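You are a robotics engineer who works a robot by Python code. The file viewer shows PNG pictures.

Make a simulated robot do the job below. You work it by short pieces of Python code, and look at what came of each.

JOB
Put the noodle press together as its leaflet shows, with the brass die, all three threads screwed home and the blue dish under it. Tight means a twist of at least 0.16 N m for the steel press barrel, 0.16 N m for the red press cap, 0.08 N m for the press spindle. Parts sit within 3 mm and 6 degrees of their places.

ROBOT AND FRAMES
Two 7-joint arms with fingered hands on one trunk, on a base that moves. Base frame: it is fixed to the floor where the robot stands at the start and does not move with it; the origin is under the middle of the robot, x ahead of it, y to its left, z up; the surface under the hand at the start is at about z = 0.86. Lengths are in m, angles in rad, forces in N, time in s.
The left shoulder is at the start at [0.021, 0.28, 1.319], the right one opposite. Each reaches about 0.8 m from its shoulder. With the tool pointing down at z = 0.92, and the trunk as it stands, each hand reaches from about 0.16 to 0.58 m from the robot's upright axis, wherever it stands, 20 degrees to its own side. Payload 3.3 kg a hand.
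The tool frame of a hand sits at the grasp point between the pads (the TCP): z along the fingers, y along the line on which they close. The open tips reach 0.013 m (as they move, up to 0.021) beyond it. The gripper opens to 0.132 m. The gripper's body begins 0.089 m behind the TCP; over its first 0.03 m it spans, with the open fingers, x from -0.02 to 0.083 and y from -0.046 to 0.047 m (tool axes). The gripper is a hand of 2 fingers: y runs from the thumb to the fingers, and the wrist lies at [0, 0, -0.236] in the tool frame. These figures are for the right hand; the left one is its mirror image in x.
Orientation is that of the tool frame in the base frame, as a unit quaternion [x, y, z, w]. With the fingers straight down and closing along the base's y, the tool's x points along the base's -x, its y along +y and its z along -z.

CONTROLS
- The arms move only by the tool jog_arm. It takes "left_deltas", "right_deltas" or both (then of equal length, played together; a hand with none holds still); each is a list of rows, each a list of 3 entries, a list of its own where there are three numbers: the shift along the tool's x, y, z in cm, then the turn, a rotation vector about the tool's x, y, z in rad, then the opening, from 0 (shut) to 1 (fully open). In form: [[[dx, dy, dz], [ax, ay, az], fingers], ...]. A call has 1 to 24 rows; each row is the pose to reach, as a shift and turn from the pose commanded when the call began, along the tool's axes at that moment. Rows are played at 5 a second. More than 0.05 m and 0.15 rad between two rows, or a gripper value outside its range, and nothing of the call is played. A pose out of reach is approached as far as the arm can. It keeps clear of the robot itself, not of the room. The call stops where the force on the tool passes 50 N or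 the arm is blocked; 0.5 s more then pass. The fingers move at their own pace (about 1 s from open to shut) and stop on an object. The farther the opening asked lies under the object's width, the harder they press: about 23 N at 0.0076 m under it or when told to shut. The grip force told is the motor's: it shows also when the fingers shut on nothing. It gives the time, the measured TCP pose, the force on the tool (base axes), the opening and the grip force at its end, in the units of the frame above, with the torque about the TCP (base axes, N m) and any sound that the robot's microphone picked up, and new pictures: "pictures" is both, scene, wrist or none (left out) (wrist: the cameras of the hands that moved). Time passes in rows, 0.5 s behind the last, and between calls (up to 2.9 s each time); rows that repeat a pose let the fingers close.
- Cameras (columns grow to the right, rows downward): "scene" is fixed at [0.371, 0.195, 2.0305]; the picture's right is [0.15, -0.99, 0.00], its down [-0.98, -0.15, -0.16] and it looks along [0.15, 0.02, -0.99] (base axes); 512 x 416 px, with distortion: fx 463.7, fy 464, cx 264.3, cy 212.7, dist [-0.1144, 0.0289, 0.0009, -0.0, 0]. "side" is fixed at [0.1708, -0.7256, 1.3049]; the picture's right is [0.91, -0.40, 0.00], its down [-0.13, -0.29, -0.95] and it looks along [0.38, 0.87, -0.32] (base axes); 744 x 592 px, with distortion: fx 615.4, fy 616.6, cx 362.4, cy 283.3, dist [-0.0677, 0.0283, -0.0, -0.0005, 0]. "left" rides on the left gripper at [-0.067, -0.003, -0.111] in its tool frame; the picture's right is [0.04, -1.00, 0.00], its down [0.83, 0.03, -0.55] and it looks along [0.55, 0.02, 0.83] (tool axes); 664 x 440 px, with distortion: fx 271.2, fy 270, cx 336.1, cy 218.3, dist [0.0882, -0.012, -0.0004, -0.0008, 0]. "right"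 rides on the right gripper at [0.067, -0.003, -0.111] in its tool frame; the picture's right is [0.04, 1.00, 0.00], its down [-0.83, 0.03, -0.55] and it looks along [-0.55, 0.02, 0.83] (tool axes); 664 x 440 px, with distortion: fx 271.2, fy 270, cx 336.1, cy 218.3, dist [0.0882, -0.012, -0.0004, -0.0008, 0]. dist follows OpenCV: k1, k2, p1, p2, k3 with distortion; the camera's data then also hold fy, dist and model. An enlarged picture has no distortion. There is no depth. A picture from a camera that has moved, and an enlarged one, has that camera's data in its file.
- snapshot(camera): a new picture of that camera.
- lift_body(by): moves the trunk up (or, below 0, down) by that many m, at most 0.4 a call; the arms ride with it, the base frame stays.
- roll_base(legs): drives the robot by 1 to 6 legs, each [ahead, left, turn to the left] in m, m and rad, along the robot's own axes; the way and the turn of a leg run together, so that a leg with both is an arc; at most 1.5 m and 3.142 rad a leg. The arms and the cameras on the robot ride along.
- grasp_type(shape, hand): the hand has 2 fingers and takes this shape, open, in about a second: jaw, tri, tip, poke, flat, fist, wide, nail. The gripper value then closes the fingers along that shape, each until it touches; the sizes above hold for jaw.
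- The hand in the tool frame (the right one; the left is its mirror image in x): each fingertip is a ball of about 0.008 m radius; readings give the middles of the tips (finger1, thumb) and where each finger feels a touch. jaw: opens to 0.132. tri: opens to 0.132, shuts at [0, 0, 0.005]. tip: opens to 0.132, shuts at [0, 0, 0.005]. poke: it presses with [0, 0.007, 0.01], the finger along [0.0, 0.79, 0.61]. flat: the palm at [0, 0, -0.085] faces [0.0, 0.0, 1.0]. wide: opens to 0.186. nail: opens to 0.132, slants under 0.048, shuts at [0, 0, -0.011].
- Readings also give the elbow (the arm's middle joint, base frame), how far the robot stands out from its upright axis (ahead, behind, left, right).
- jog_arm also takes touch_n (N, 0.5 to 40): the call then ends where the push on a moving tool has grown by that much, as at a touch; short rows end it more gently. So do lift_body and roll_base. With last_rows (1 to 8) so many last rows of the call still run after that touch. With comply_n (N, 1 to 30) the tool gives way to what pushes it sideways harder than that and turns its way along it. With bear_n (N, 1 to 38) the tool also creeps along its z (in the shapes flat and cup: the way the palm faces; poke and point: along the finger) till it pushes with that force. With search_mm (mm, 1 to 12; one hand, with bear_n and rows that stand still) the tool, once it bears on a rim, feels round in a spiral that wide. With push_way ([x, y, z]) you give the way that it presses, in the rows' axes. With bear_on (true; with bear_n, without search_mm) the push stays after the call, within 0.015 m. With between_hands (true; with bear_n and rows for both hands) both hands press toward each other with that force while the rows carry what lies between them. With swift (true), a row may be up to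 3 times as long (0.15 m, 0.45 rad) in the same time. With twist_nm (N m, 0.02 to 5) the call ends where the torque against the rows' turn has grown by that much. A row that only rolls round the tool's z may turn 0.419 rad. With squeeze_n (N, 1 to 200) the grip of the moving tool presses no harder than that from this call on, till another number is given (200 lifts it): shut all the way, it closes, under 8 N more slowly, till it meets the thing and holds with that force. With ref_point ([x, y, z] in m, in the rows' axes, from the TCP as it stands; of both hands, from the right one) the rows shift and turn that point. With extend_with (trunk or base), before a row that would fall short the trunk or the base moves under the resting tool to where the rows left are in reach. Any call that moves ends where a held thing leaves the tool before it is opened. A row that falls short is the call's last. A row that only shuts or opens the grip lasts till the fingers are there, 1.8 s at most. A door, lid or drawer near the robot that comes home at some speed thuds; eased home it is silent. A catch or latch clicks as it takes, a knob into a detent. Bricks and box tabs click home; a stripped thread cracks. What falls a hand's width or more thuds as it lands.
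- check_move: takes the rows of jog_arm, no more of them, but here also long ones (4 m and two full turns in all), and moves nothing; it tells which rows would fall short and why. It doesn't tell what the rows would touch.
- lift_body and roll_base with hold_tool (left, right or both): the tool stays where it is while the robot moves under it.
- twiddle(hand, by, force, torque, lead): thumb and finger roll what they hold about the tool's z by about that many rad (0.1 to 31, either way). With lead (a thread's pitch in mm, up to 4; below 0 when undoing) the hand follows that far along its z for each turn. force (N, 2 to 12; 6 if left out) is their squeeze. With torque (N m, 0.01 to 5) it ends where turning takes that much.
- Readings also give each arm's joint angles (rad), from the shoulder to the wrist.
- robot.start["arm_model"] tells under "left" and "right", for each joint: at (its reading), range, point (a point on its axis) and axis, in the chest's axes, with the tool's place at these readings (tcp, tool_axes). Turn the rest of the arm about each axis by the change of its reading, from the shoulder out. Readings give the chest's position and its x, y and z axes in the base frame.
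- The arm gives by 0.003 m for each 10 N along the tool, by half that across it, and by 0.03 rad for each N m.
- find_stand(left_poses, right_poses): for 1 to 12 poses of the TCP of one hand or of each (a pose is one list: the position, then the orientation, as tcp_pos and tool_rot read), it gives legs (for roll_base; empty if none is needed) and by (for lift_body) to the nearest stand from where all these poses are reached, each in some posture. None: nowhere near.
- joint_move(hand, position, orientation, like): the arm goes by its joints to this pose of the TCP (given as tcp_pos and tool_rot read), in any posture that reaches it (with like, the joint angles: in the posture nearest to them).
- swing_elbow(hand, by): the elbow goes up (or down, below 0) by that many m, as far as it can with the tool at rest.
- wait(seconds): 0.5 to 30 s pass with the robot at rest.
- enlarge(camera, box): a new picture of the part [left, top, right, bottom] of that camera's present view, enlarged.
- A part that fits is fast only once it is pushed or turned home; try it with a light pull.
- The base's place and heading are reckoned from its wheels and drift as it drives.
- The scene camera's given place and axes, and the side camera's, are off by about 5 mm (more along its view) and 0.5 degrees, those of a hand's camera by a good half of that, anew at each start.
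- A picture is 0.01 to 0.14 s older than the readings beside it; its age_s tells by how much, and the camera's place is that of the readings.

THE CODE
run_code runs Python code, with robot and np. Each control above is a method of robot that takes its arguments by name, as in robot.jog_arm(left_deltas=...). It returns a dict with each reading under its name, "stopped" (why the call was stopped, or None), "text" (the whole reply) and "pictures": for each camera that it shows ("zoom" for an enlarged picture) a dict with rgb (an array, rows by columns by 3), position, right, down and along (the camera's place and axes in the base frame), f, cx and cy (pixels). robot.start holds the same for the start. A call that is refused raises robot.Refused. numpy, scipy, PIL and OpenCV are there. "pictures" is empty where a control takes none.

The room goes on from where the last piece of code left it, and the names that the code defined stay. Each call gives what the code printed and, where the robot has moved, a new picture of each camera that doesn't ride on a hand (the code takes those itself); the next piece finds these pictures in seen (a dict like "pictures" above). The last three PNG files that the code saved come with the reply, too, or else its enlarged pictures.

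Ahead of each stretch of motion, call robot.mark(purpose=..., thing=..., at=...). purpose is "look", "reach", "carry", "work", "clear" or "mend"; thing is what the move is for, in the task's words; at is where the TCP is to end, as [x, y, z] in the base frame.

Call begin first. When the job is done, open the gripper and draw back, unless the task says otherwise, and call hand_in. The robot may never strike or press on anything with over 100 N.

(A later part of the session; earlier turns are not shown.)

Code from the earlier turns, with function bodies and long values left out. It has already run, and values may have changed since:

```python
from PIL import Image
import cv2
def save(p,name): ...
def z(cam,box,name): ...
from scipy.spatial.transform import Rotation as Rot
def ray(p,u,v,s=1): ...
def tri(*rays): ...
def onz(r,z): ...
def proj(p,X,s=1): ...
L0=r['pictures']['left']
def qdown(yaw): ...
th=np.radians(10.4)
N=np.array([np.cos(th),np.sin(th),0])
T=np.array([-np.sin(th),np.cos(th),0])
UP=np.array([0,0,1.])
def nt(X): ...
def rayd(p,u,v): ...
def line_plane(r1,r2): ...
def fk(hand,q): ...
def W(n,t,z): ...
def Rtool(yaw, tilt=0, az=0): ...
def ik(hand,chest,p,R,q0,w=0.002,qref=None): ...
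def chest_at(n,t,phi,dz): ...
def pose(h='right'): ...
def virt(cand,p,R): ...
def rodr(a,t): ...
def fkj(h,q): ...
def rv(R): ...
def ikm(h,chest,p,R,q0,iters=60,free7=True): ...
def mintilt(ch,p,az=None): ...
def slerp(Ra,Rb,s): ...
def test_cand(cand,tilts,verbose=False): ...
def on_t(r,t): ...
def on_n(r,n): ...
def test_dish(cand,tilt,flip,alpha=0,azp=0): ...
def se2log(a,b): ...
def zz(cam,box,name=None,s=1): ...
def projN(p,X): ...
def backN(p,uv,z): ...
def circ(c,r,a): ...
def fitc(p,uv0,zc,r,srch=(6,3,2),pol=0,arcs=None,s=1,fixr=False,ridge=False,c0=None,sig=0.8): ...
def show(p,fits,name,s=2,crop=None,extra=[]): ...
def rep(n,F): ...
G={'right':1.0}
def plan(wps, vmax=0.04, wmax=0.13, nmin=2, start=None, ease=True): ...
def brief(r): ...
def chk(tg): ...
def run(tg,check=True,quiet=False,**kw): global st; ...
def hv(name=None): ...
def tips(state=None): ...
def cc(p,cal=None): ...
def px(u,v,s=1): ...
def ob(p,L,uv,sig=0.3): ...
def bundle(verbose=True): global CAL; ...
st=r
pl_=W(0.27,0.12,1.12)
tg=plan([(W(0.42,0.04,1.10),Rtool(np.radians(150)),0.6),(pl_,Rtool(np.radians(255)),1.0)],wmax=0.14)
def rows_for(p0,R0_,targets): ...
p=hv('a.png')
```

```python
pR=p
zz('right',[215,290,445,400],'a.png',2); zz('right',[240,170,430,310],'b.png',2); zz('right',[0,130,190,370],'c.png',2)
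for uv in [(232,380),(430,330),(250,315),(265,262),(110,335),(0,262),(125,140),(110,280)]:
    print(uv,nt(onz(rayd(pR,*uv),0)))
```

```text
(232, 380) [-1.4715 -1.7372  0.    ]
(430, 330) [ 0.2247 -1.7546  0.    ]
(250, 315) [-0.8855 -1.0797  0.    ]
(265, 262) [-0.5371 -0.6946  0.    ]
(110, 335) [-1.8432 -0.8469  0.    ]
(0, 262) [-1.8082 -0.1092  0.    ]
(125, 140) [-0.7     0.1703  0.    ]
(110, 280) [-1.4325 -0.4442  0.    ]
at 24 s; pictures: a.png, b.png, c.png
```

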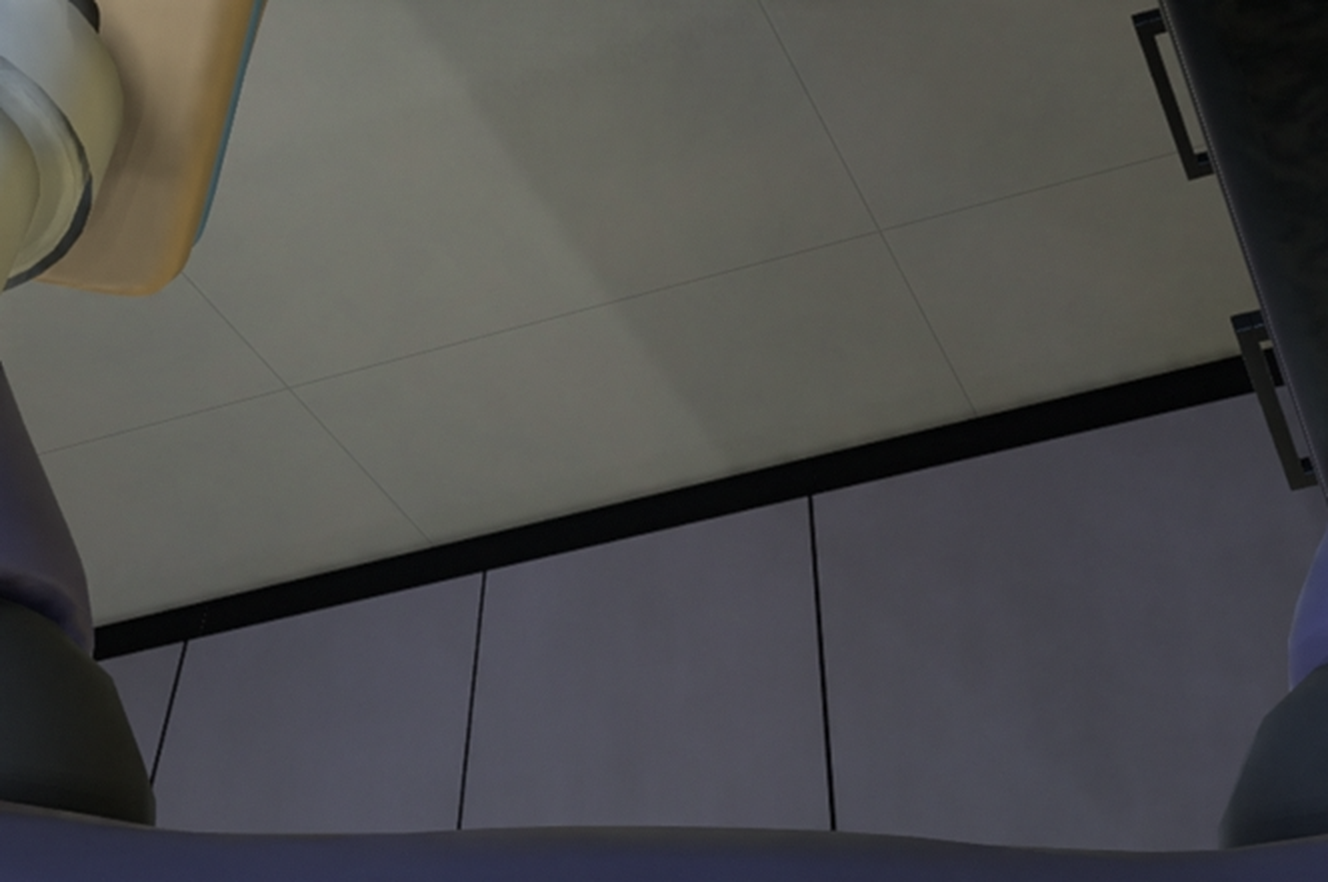

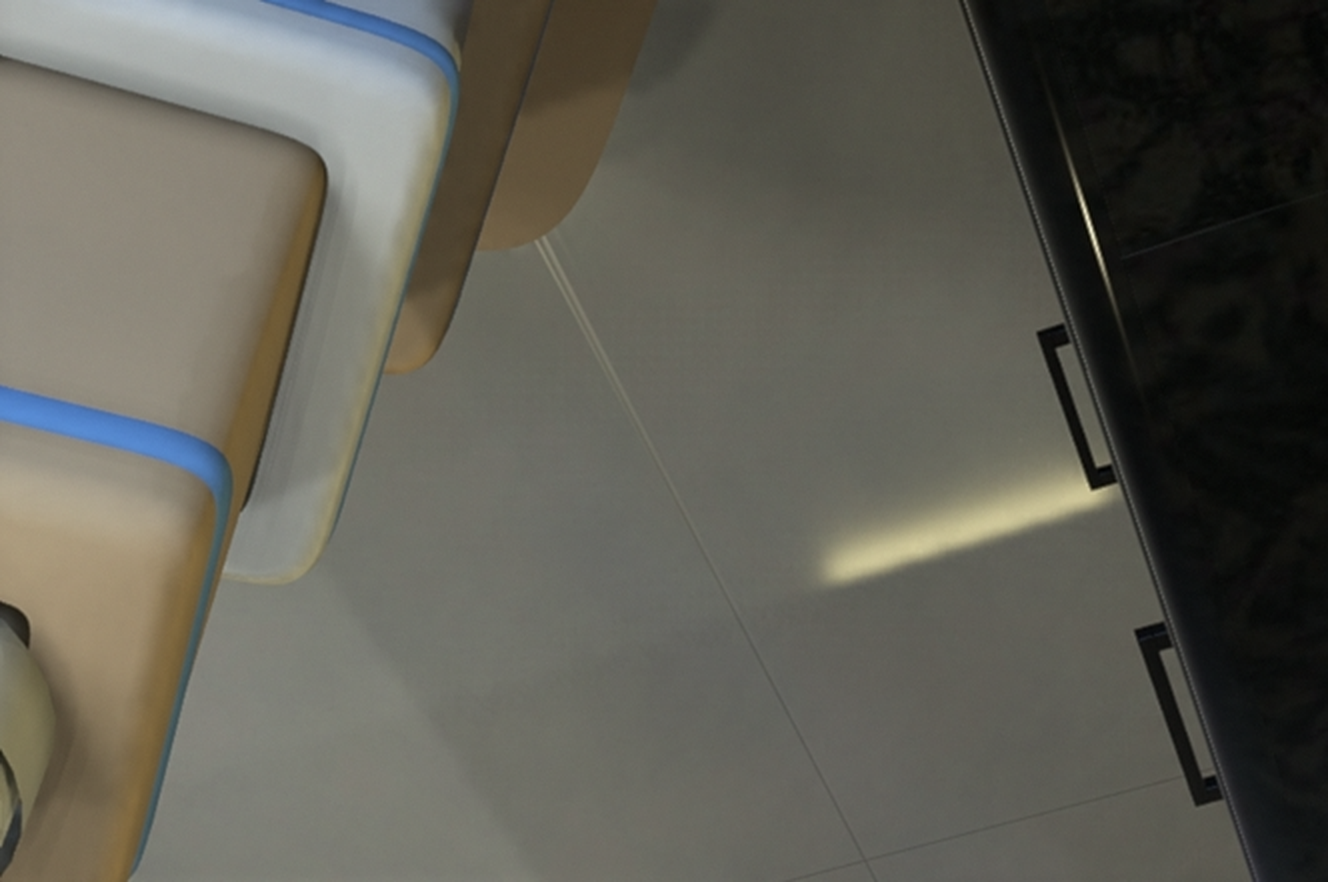

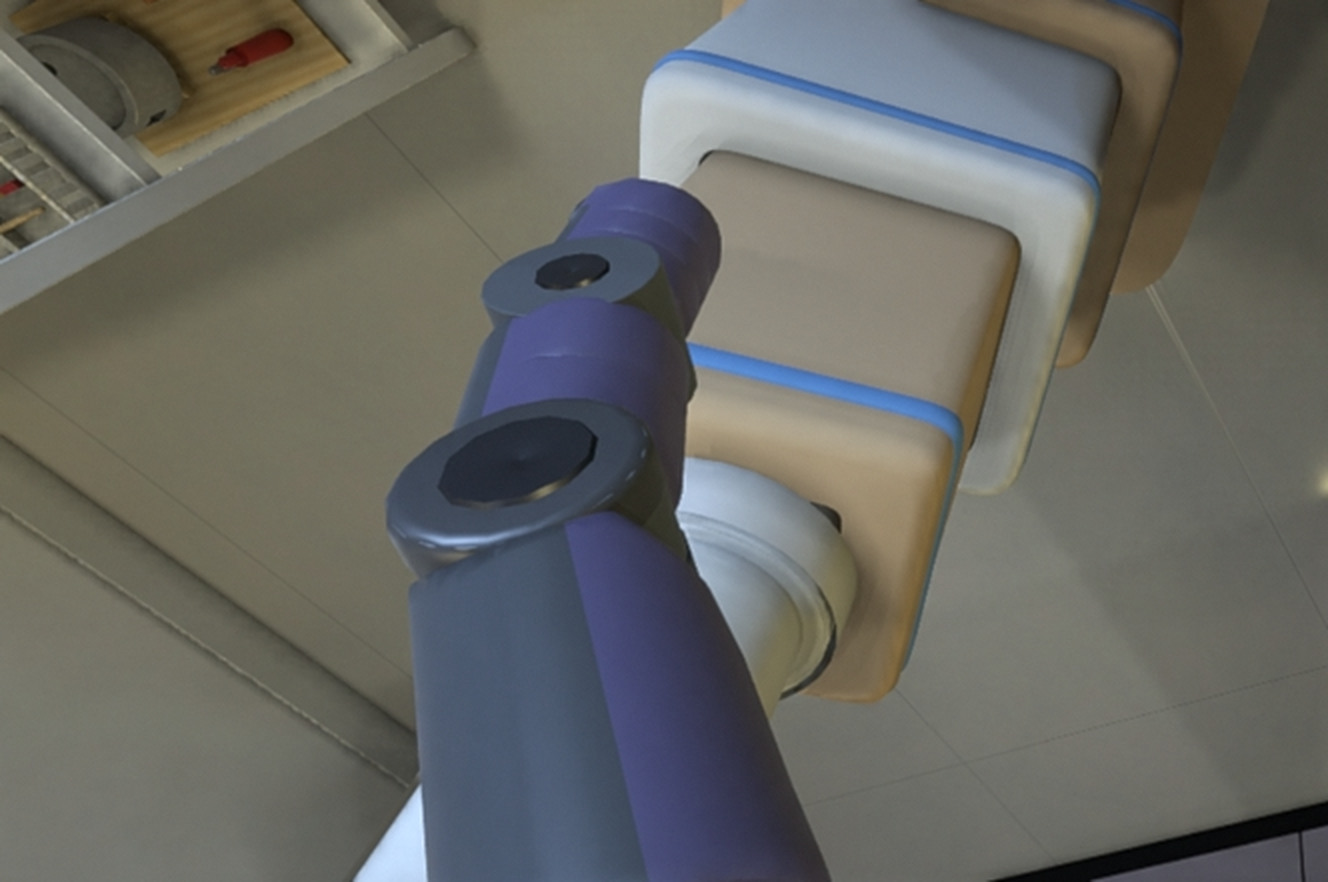

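```python
pl_=W(0.30,0.08,1.12)
robot.mark(purpose='mend',thing='brass die',at=list(pl_))
tg=plan([(pl_,Rtool(np.radians(283),np.radians(14),np.radians(283)),1.0)])
print(len(tg),chk(tg)); r=run(tg); pR=hv('a.png')
```

```text
7 None
t 25.8 stopped: None | tcp [0.2816 0.1325 1.1213] nt [0.3009 0.0795] z-axis [ 0.0518 -0.2343 -0.9708] yaw -77.1
   F [-0.3, -0.4, 0.5] M [0.02, 0.02, 0.02] w 0.1311 grip 0.1 q [2.213, 0.129, -2.194, 1.822, -1.107, 0.67, -2.356] elbow [ 0.3447 -0.0426  1.5045]
    right_fingertips: [[-0.0002, 0.0746, 0.0052], [-0.0005, -0.0751, 0.004]]
    right joints allow a turn about the tool's z of: [5.411, -0.698]
at 26 s; pictures: scene, side, a.png
```

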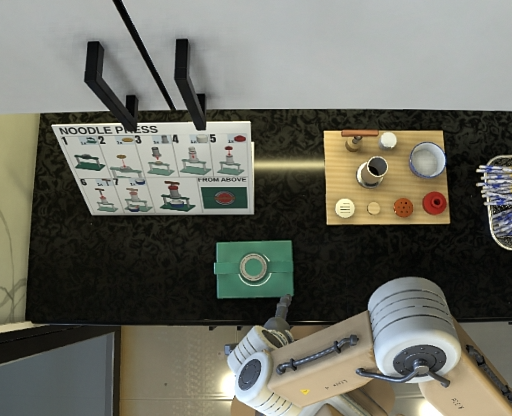

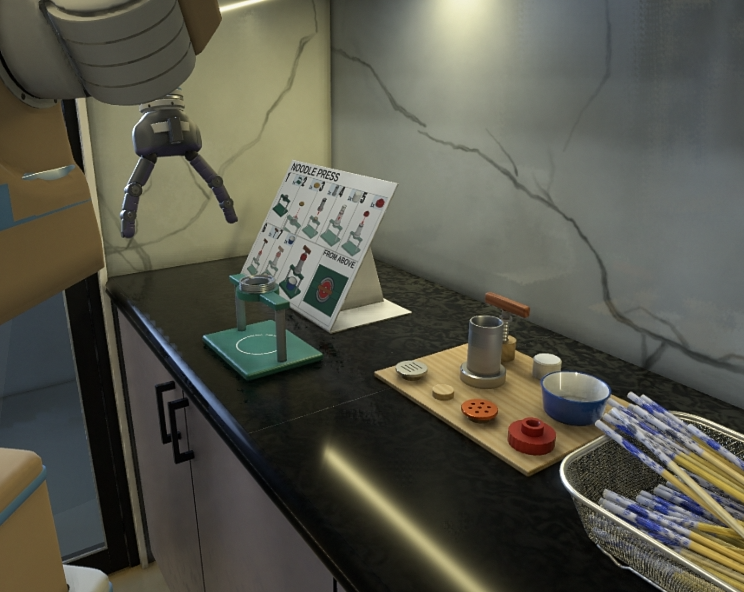

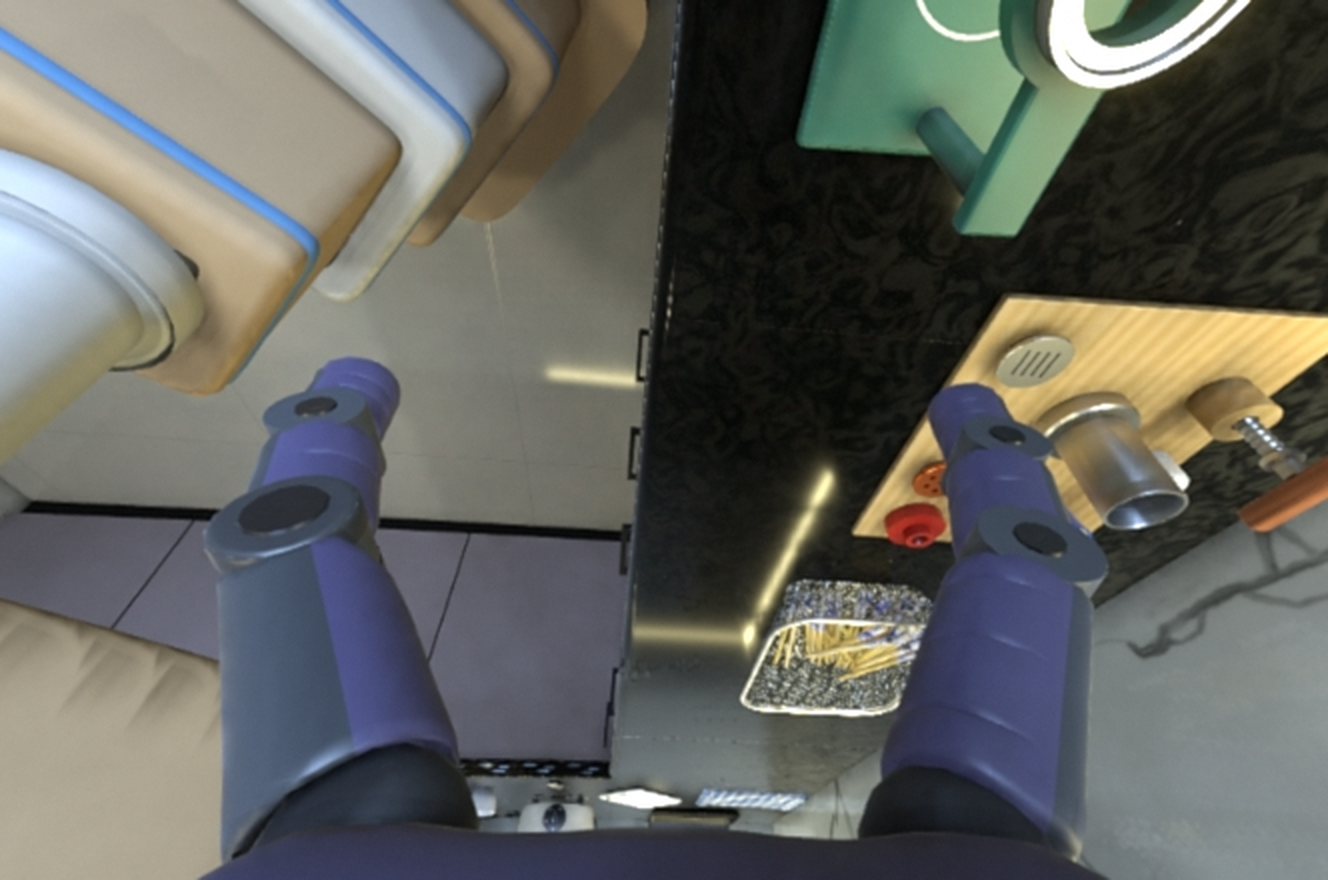

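```python
def projD(p,X):
    q=X-p['position']; d=q@p['along']; x=(q@p['right'])/d; y=(q@p['down'])/d; r2=x*x+y*y
    k=p.get('dist',np.zeros(5)); f=1+k[0]*r2+k[1]*r2*r2
    u=p['cx']+p['f']*x*f; v=p['cy']+p.get('fy',p['f'])*y*f
    bad=(d<0.01)|(r2>2.5); u[bad]=-10; return u,v
def floor(p,z=0,res=0.005):
    n=np.arange(0.5,-2.2,-res); t=np.arange(0.8,-2.0,-res); NN,TT=np.meshgrid(n,t,indexing='ij')
    X=NN[...,None]*N+TT[...,None]*T+z*UP; u,v=projD(p,X)
    im=cv2.remap(p['rgb'],u.astype(np.float32),v.astype(np.float32),cv2.INTER_LINEAR)
    for nn in np.arange(0.5,-2.2,-0.5):
        for tt in np.arange(0.5,-2,-0.5): cv2.circle(im,(int((0.8-tt)/res),int((0.5-nn)/res)),2,(255,0,0) if (abs(nn)+abs(tt))>1e-6 else (0,255,0),-1)
    return im
pL=robot.snapshot(camera='left')['pictures']['left']
Image.fromarray(np.vstack([np.hstack([floor(pL),floor(p)]),np.hstack([floor(pR),floor(L0)])])).save('a.png')
zz('right',[0,180,160,270],'b.png',2)
zz('right',[190,100,340,280],'c.png',2)
```

```text
at 26 s; pictures: a.png, b.png, c.png
```

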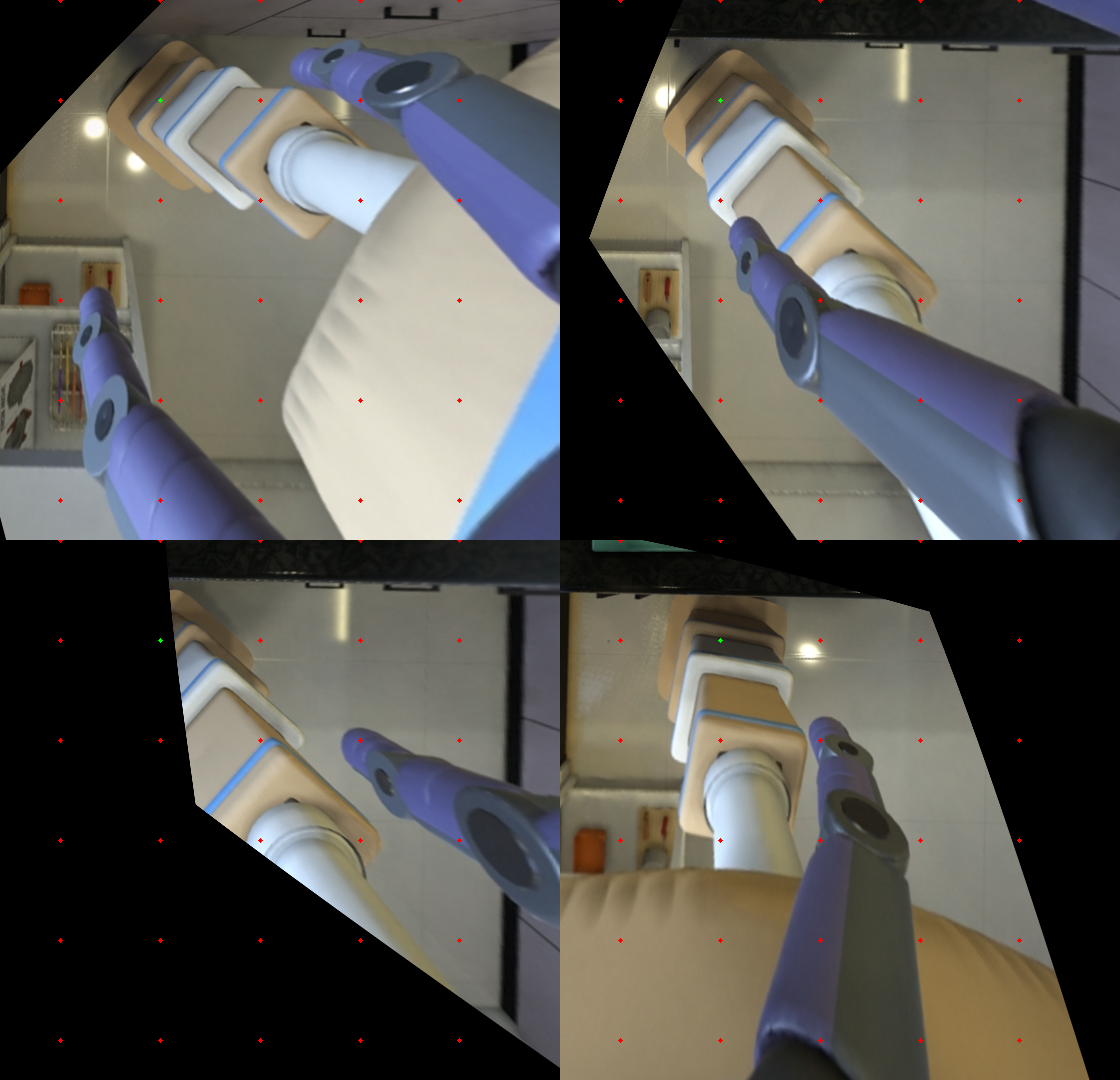

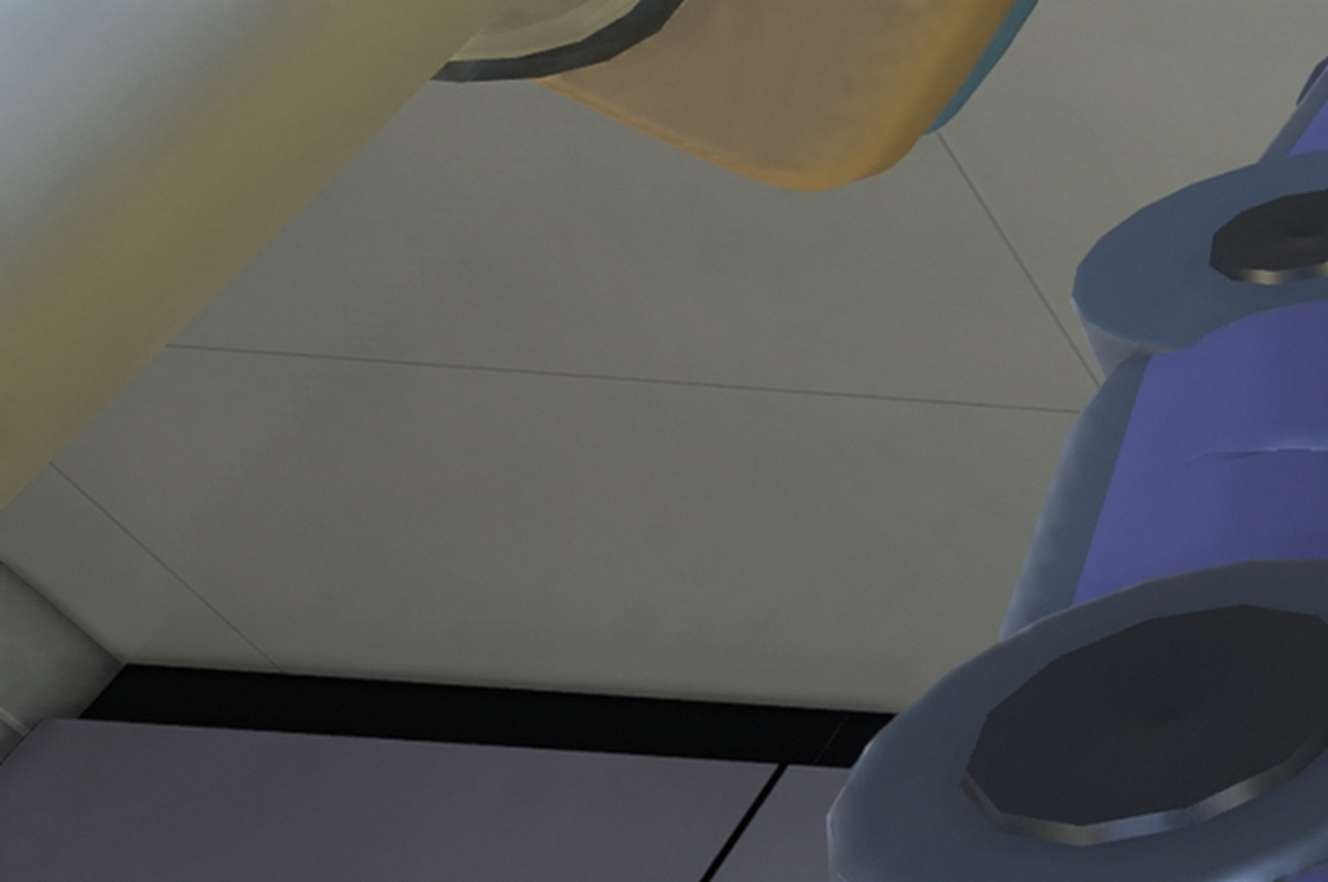

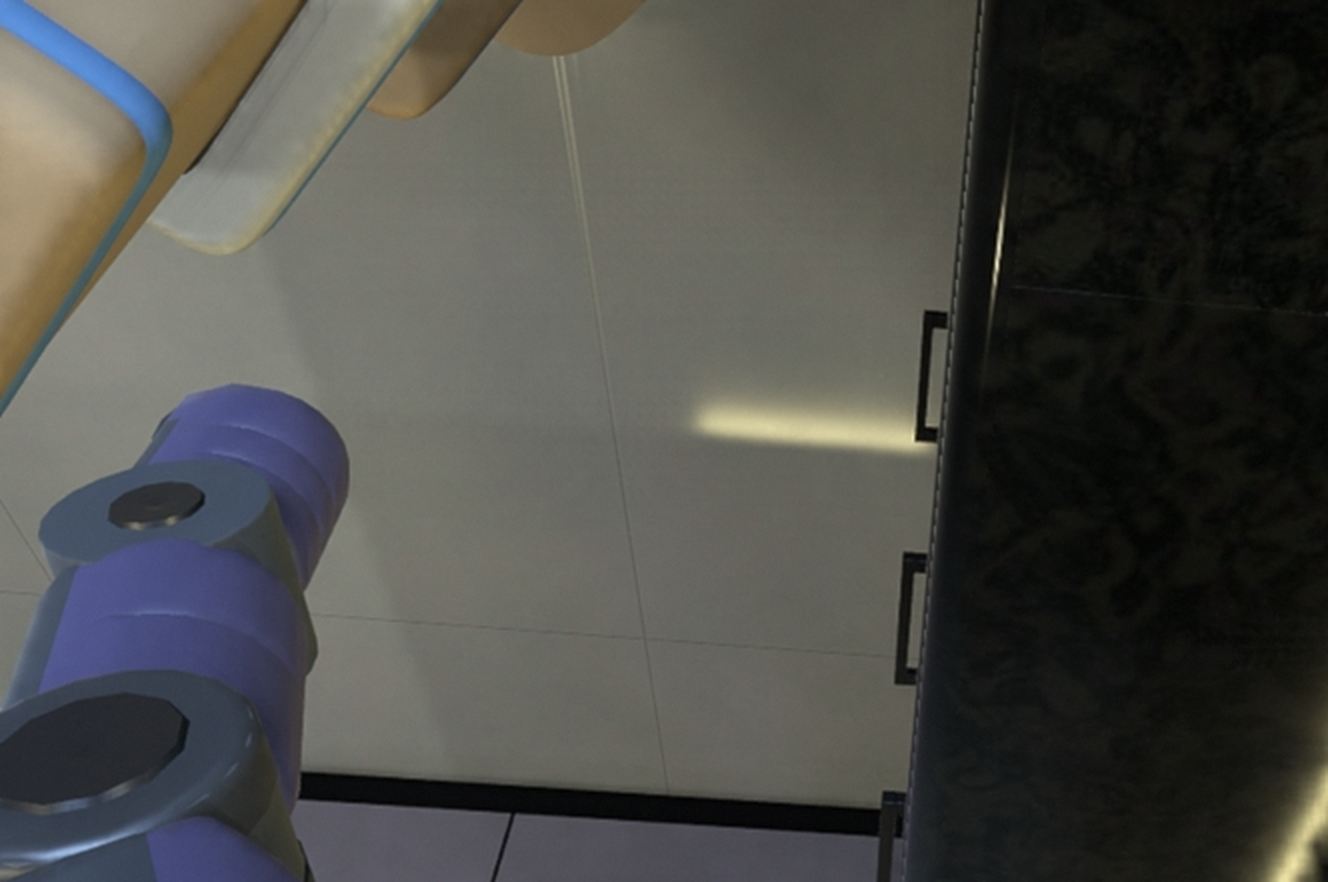

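```python
G['left']=1.0
def runL(wps,**kw):
    global st
    sv=G['right']; G['right']=G['left']; tg=plan(wps,start=pose('left')); G['right']=sv
    p0,R0=pose('left'); s=robot.check_move(left_deltas=rows_for(p0,R0,tg)).get('left hand would fall short')
    if s: raise RuntimeError(str(s))
    r=robot.jog_arm(left_deltas=rows_for(p0,R0,tg),**kw); st=r; G['left']=tg[-1][2]
    print(r['stopped'],r['left_tcp_pos'],r['left_joint angles'],r['left_force'],r.get('heard'))
    return r
pl0,Rl0=pose('left')
tgt=W(-0.22,0.36,1.08)
robot.mark(purpose='mend',thing='brass die',at=list(tgt))
r=runL([(tgt,Rtool(np.radians(72)),1.0)])
pL=robot.snapshot(camera='left')['pictures']['left']; Image.fromarray(pL['rgb']).resize((1328,880),Image.LANCZOS).save('a.png'); Image.fromarray(floor(pL)).save('b.png')
```

```text
Traceback (most recent call last):
  File "code35", line 13, in <module>
    r=runL([(tgt,Rtool(np.radians(72)),1.0)])
  File "code35", line 6, in runL
    if s: raise RuntimeError(str(s))
          ^^^^^^^^^^^^^^^^^^^^^^^^^^
RuntimeError: row 4, 5, 6, 7, 8, 9, 10 (row 4: joint 4 at its end (1 is at the shoulder); short by 0.022 m and 0.017 rad; the last pose is in reach with the trunk moved by 0.1 m; with extend_with the robot looks for a place from which the rows are in reach)
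at 26 s; pictures: scene, side
```

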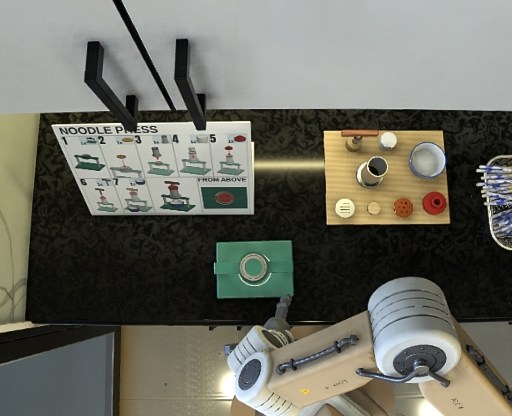

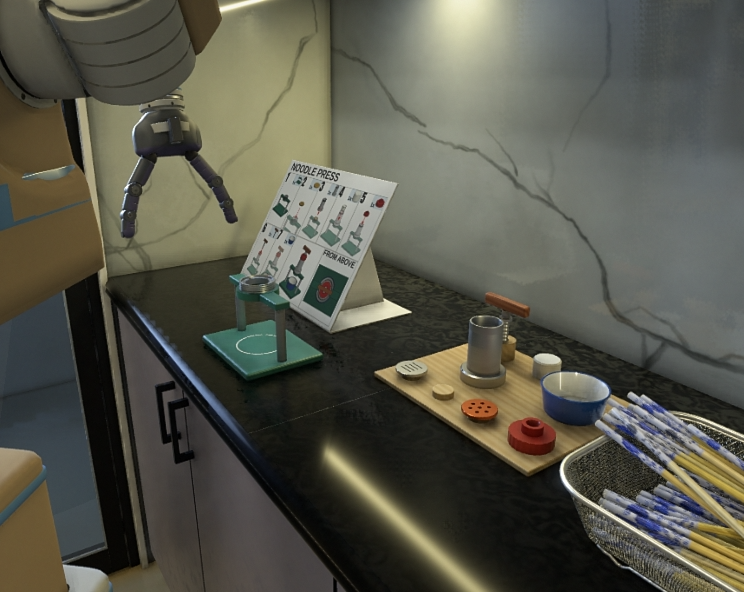

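```python
ok=None
for z_,n_,t_ in [(1.0,-0.2,0.38),(1.0,-0.17,0.38),(0.97,-0.2,0.36),(0.97,-0.16,0.36)]:
    tgt=W(n_,t_,z_); wp=[(W(-0.03,0.33,1.1),Rtool(np.radians(62)),1.0),(tgt,Rtool(np.radians(72)),1.0)]
    tg=plan(wp,start=pose('left')); s=robot.check_move(left_deltas=rows_for(*pose('left'),tg)).get('left hand would fall short'); print(z_,n_,t_,s)
    if not s: ok=wp; break
if ok:
    robot.mark(purpose='mend',thing='brass die',at=list(tgt))
    r=runL(ok)
    pL=robot.snapshot(camera='left')['pictures']['left']; Image.fromarray(pL['rgb']).resize((1328,880),Image.LANCZOS).save('a.png'); Image.fromarray(floor(pL)).save('b.png')
```

```text
1.0 -0.2 0.38 None
None [-0.2676, 0.3372, 1.0011] [1.934, 1.304, -2.218, 2.414, -1.295, -0.159, -1.861] [0.2, -0.5, -0.4] None
at 29 s; pictures: scene, side, a.png, b.png
```

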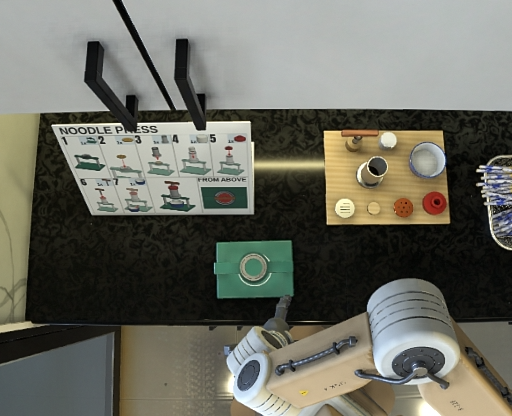

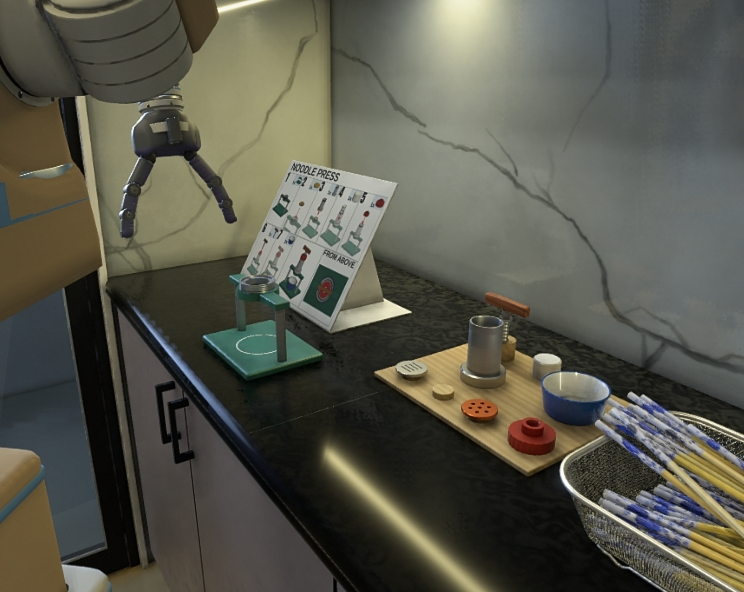

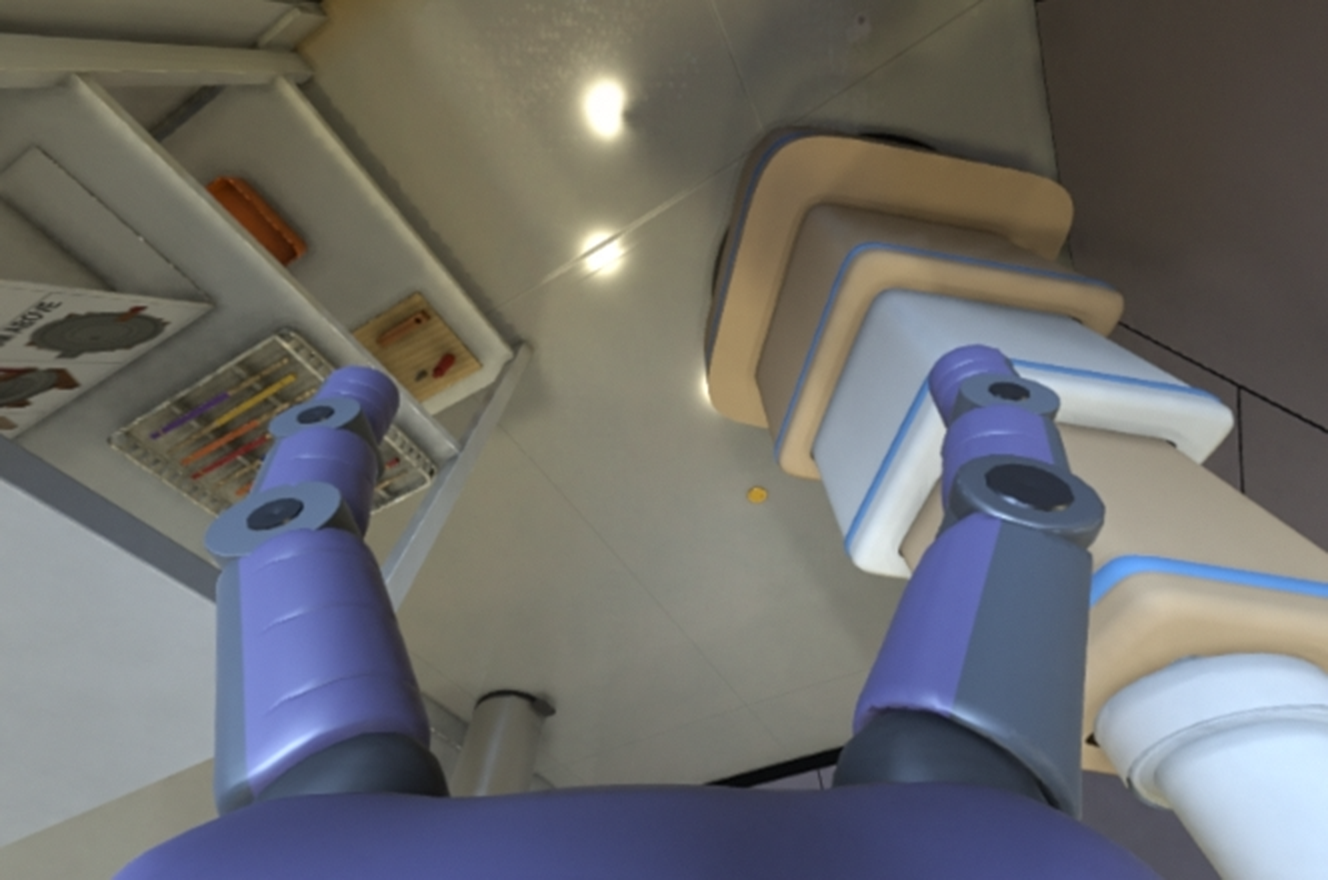

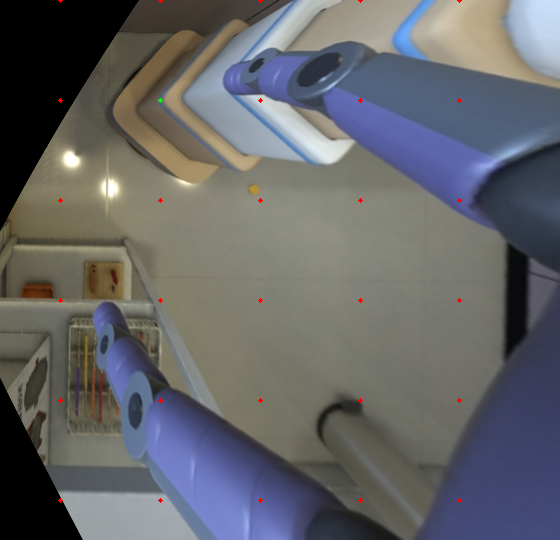

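```python
zl=zz('left',[355,228,403,266],'a.png',1)
dief=onz(rayd(pL,378.5,247),0.004); print(dief,nt(dief))
robot.mark(purpose='mend',thing='brass die',at=list(pose()[0]))
r=robot.grasp_type(shape='nail',hand='right'); st=r; brief(r)
r=robot.jog_arm(right_deltas=[[[0,0,0],[0,0,0],0.45]]); st=r; G['right']=0.45; brief(r)
n1=zz('side',[125,150,235,240],'b.png',1.6); zz('right',[200,140,470,330],'c.png',2)
```

```text
[-0.3517 -0.5384  0.004 ] [-0.4432 -0.4661  0.004 ]
t 29.9 stopped: None | tcp [0.2799 0.1329 1.12  ] nt [0.2993 0.0802] z-axis [ 0.0523 -0.2371 -0.9701] yaw -77.1
   F [0.4, 0.6, 0.0] M [-0.03, 0.0, 0.0] w 0.1311 grip 0.0 q [2.208, 0.129, -2.197, 1.82, -1.105, 0.668, -2.36] elbow [ 0.3431 -0.0435  1.506 ]
    right_fingertips: [[-0.0002, 0.0746, 0.0052], [-0.0005, -0.0751, 0.004]]
t 32.6 stopped: None | tcp [0.2825 0.1308 1.1184] nt [0.3015 0.0777] z-axis [ 0.0523 -0.2371 -0.9701] yaw -77.1
   F [-0.1, 0.6, 0.6] M [0.01, 0.01, 0.02] w 0.0587 grip 0.0 q [2.208, 0.14, -2.199, 1.833, -1.103, 0.661, -2.358] elbow [ 0.3422 -0.0442  1.507 ]
    right_mean force: [-0.03, -0.11, 0.09]
    right_fingertips: [[-0.0002, 0.037, -0.0029], [0.0003, -0.0384, -0.0039]]
    right joints allow a turn about the tool's z of: [5.411, -0.698]
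at 33 s; pictures: scene, side, a.png, b.png, c.png
```

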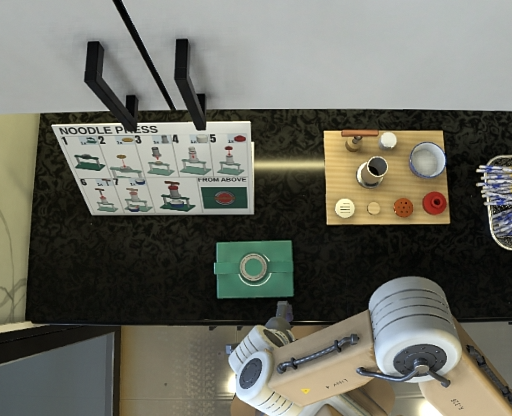

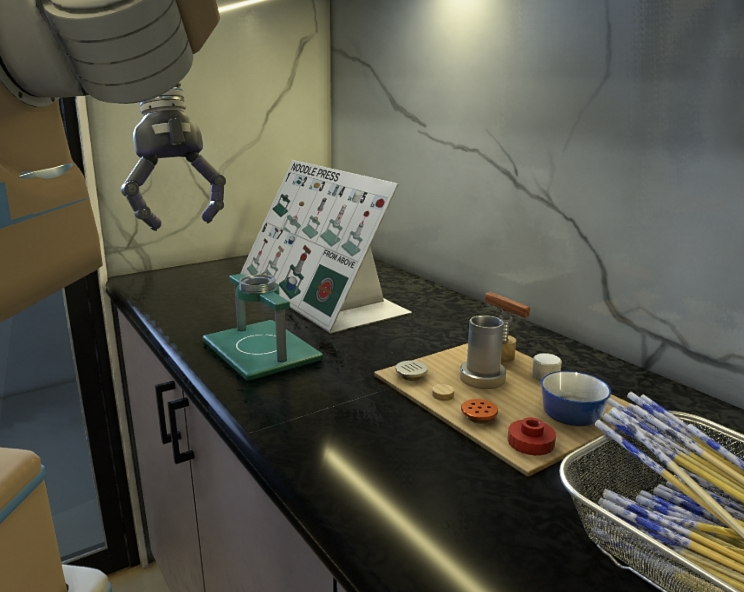

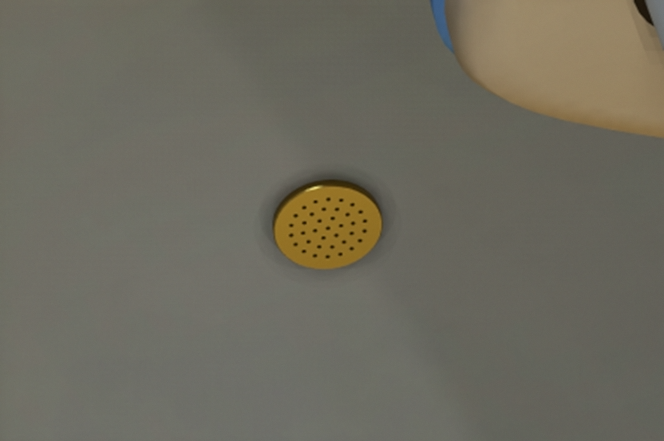

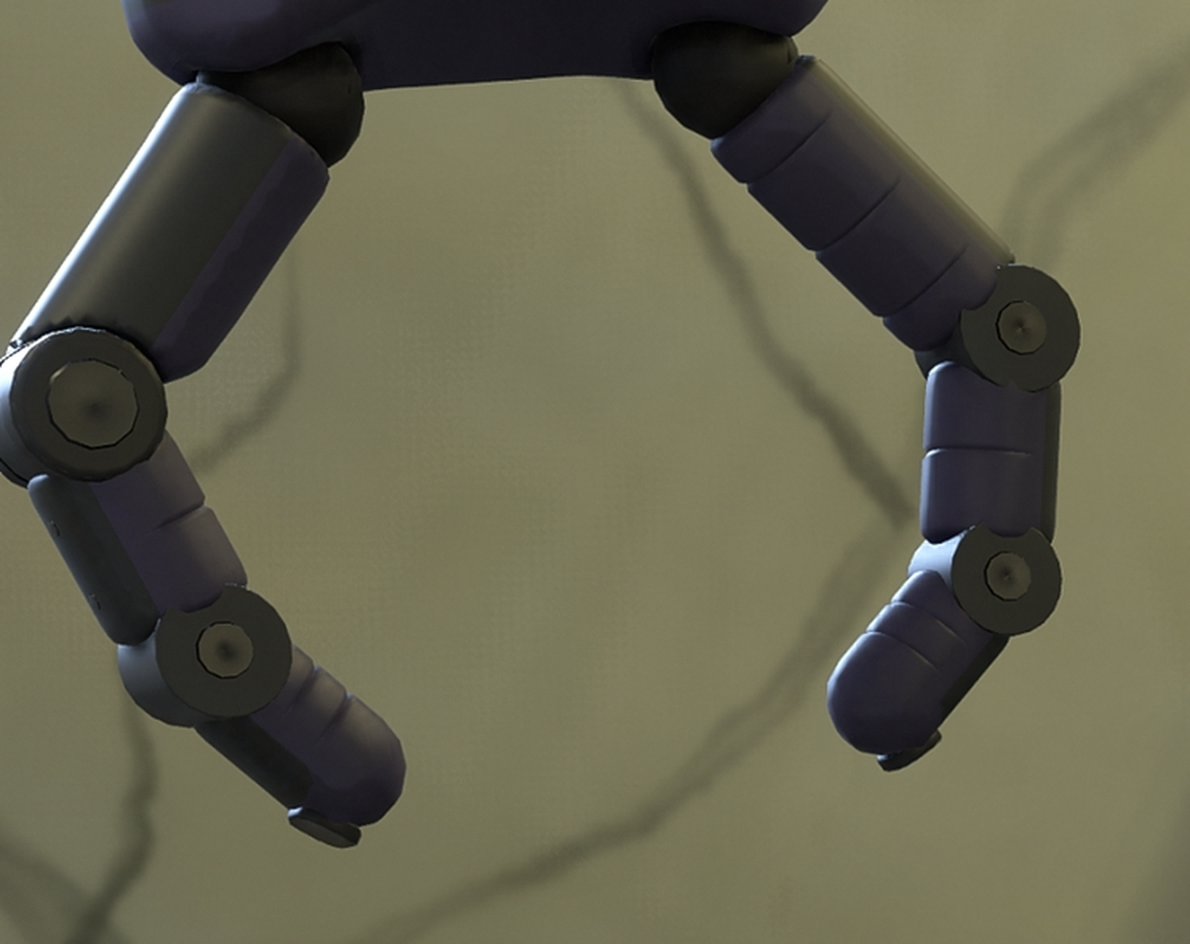

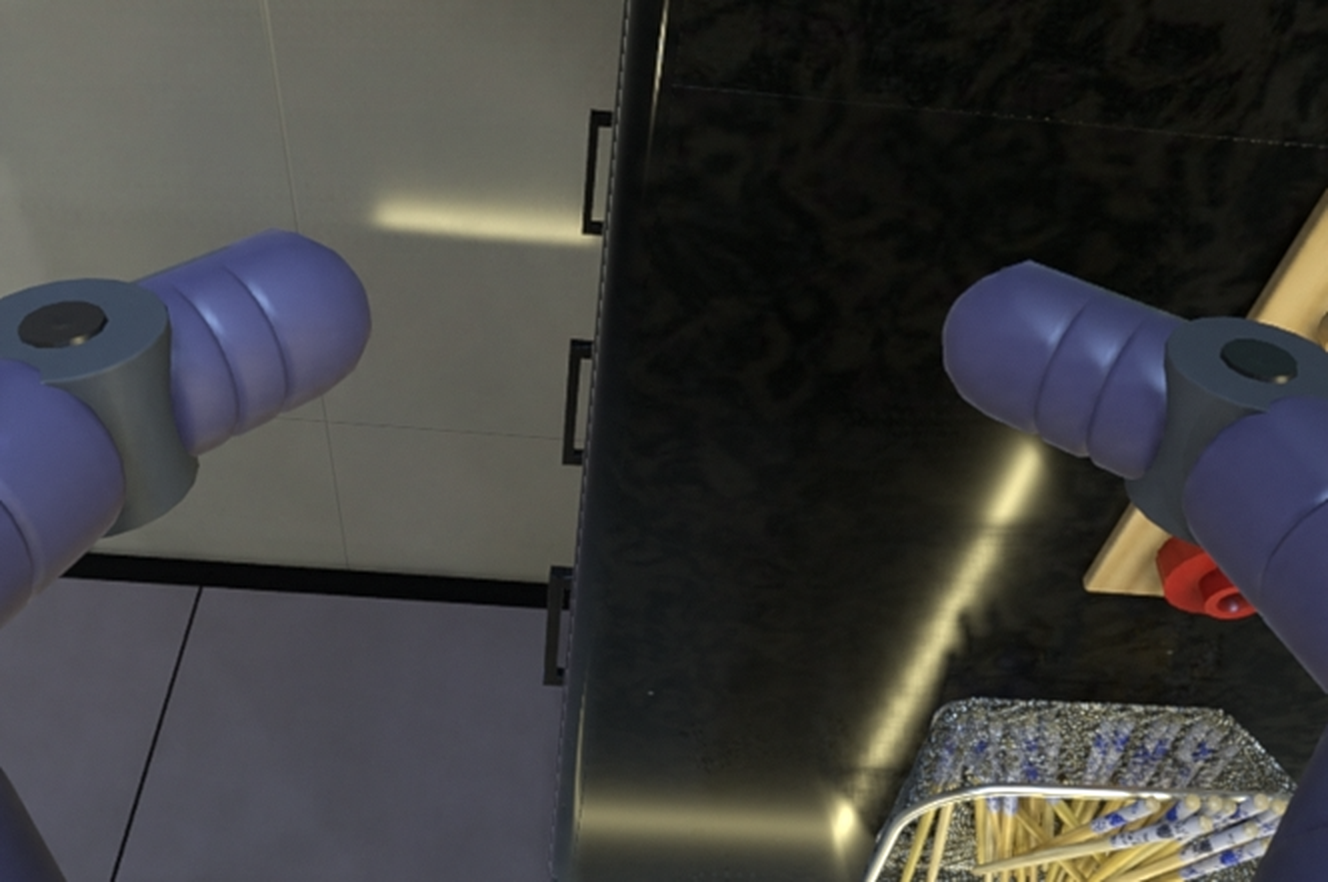

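```python
def RB(x,y,z):
    bx,by,h=st['robot x, y, heading']; return np.array([bx+x*np.cos(h)-y*np.sin(h),by+x*np.sin(h)+y*np.cos(h),z])
def toRB(X):
    bx,by,h=st['robot x, y, heading']; d=np.array(X[:2])-[bx,by]; return np.array([d[0]*np.cos(h)+d[1]*np.sin(h),-d[0]*np.sin(h)+d[1]*np.cos(h),X[2]])
h=st['robot x, y, heading'][2]; print(toRB(pose()[0]),toRB(pose('left')[0]),toRB(np.array(st['left_elbow'])),np.degrees(h))
for yf in (180,135,90,45):
    y0=np.radians(283)-h
    wp=[(RB(0.33,-0.33,0.95),Rtool(h+(y0+np.radians(yf))/2),0.45),(RB(0.18,-0.42,0.78),Rtool(h+np.radians(yf)),0.45),(RB(0.08,-0.42,0.70),Rtool(h+np.radians(yf)),0.45),(RB(0.08,-0.42,0.605),Rtool(h+np.radians(yf)),0.45)]
    tg=plan(wp); print(yf,len(tg),chk(tg))
```

```text
[ 0.3305 -0.1874  1.1184] [0.2228 0.3901 1.0011] [0.1161 0.5525 1.3665] 58.84276555993554
180 20 None
135 20 None
90 26 None
45 32 None
at 33 s; pictures: scene, side
```

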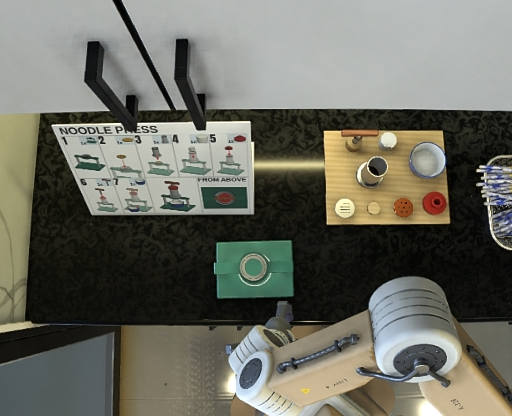

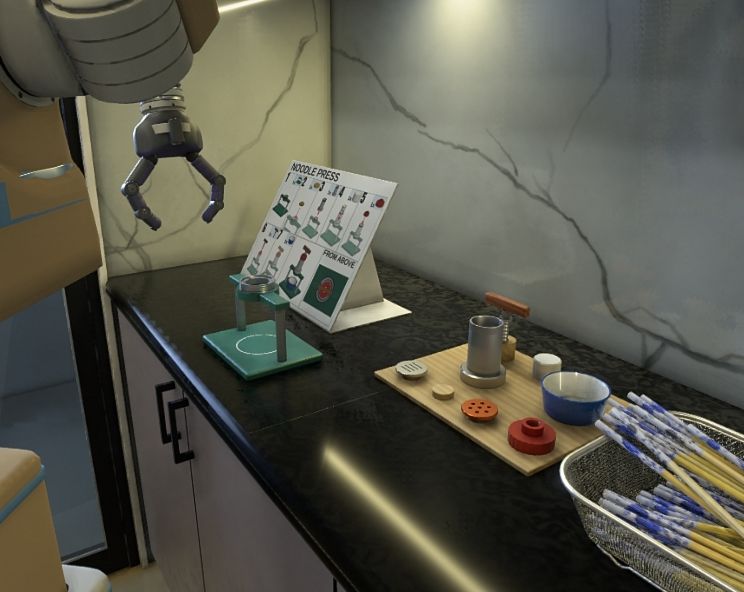

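```python
home=list(st['robot x, y, heading'])
hd=th+np.radians(-30); Rz=np.array([[np.cos(hd),-np.sin(hd)],[np.sin(hd),np.cos(hd)]])
cb=dief[:2]-Rz@np.array([0.08,-0.42]); leg=se2log(home,list(cb)+[hd]); print(leg,nt(np.r_[cb,0]))
robot.mark(purpose='mend',thing='brass die',at=[float(dief[0]),float(dief[1]),0.01])
r=robot.roll_base(legs=[leg]); st=r; brief(r); print(r['robot x, y, heading'],toRB(dief))
if not r['stopped']:
    h=st['robot x, y, heading'][2]; yf=135; y0=np.radians(283-58.84); dr=toRB(dief)
    wp=[(RB(0.33,-0.33,0.95),Rtool(h+(y0+np.radians(yf))/2),0.45),(RB(0.18,-0.42,0.78),Rtool(h+np.radians(yf)),0.45),(RB(dr[0],dr[1],0.71),Rtool(h+np.radians(yf)),0.45)]
    r=run(plan(wp)); pR=hv('a.png')
    pL=robot.snapshot(camera='left')['pictures']['left']; save(pL,'b.png')
```

```text
[-0.26411653429786547, 0.024231019217567134, -1.3690845333908883] [-0.3024 -0.0624  0.    ]
t 36.4 stopped: None | tcp [-0.0431 -0.4089  1.1184] nt [-0.1162 -0.3944] z-axis [-0.2253 -0.0887 -0.9702] yaw -157.8
   F [0.2, -0.3, -1.3] M [-0.04, 0.0, 0.02] w 0.0587 grip 0.0 q [2.208, 0.138, -2.199, 1.829, -1.103, 0.661, -2.36] elbow [-0.2304 -0.458   1.5067]
    right_fingertips: [[-0.0002, 0.037, -0.0029], [0.0003, -0.0384, -0.0039]]
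    cut short: leg 1
[-0.2822, -0.1165, -0.376] [ 0.0903 -0.418   0.004 ]
t 41.0 stopped: None | tcp [-0.3514 -0.5392  0.7107] nt [-0.443  -0.4669] z-axis [-0.0006  0.0028 -1.    ] yaw 113.7
   F [-0.4, 0.2, -0.5] M [0.02, 0.03, -0.03] w 0.0587 grip 0.0 q [0.597, 1.038, -2.145, 1.62, -0.089, -0.482, -2.039] elbow [-0.4884 -0.5578  1.1963]
    right_fingertips: [[-0.0002, 0.037, -0.0029], [0.0003, -0.0384, -0.0039]]
    right joints allow a turn about the tool's z of: [6.283, -1.047]
at 41 s; pictures: scene, side, a.png, b.png
```

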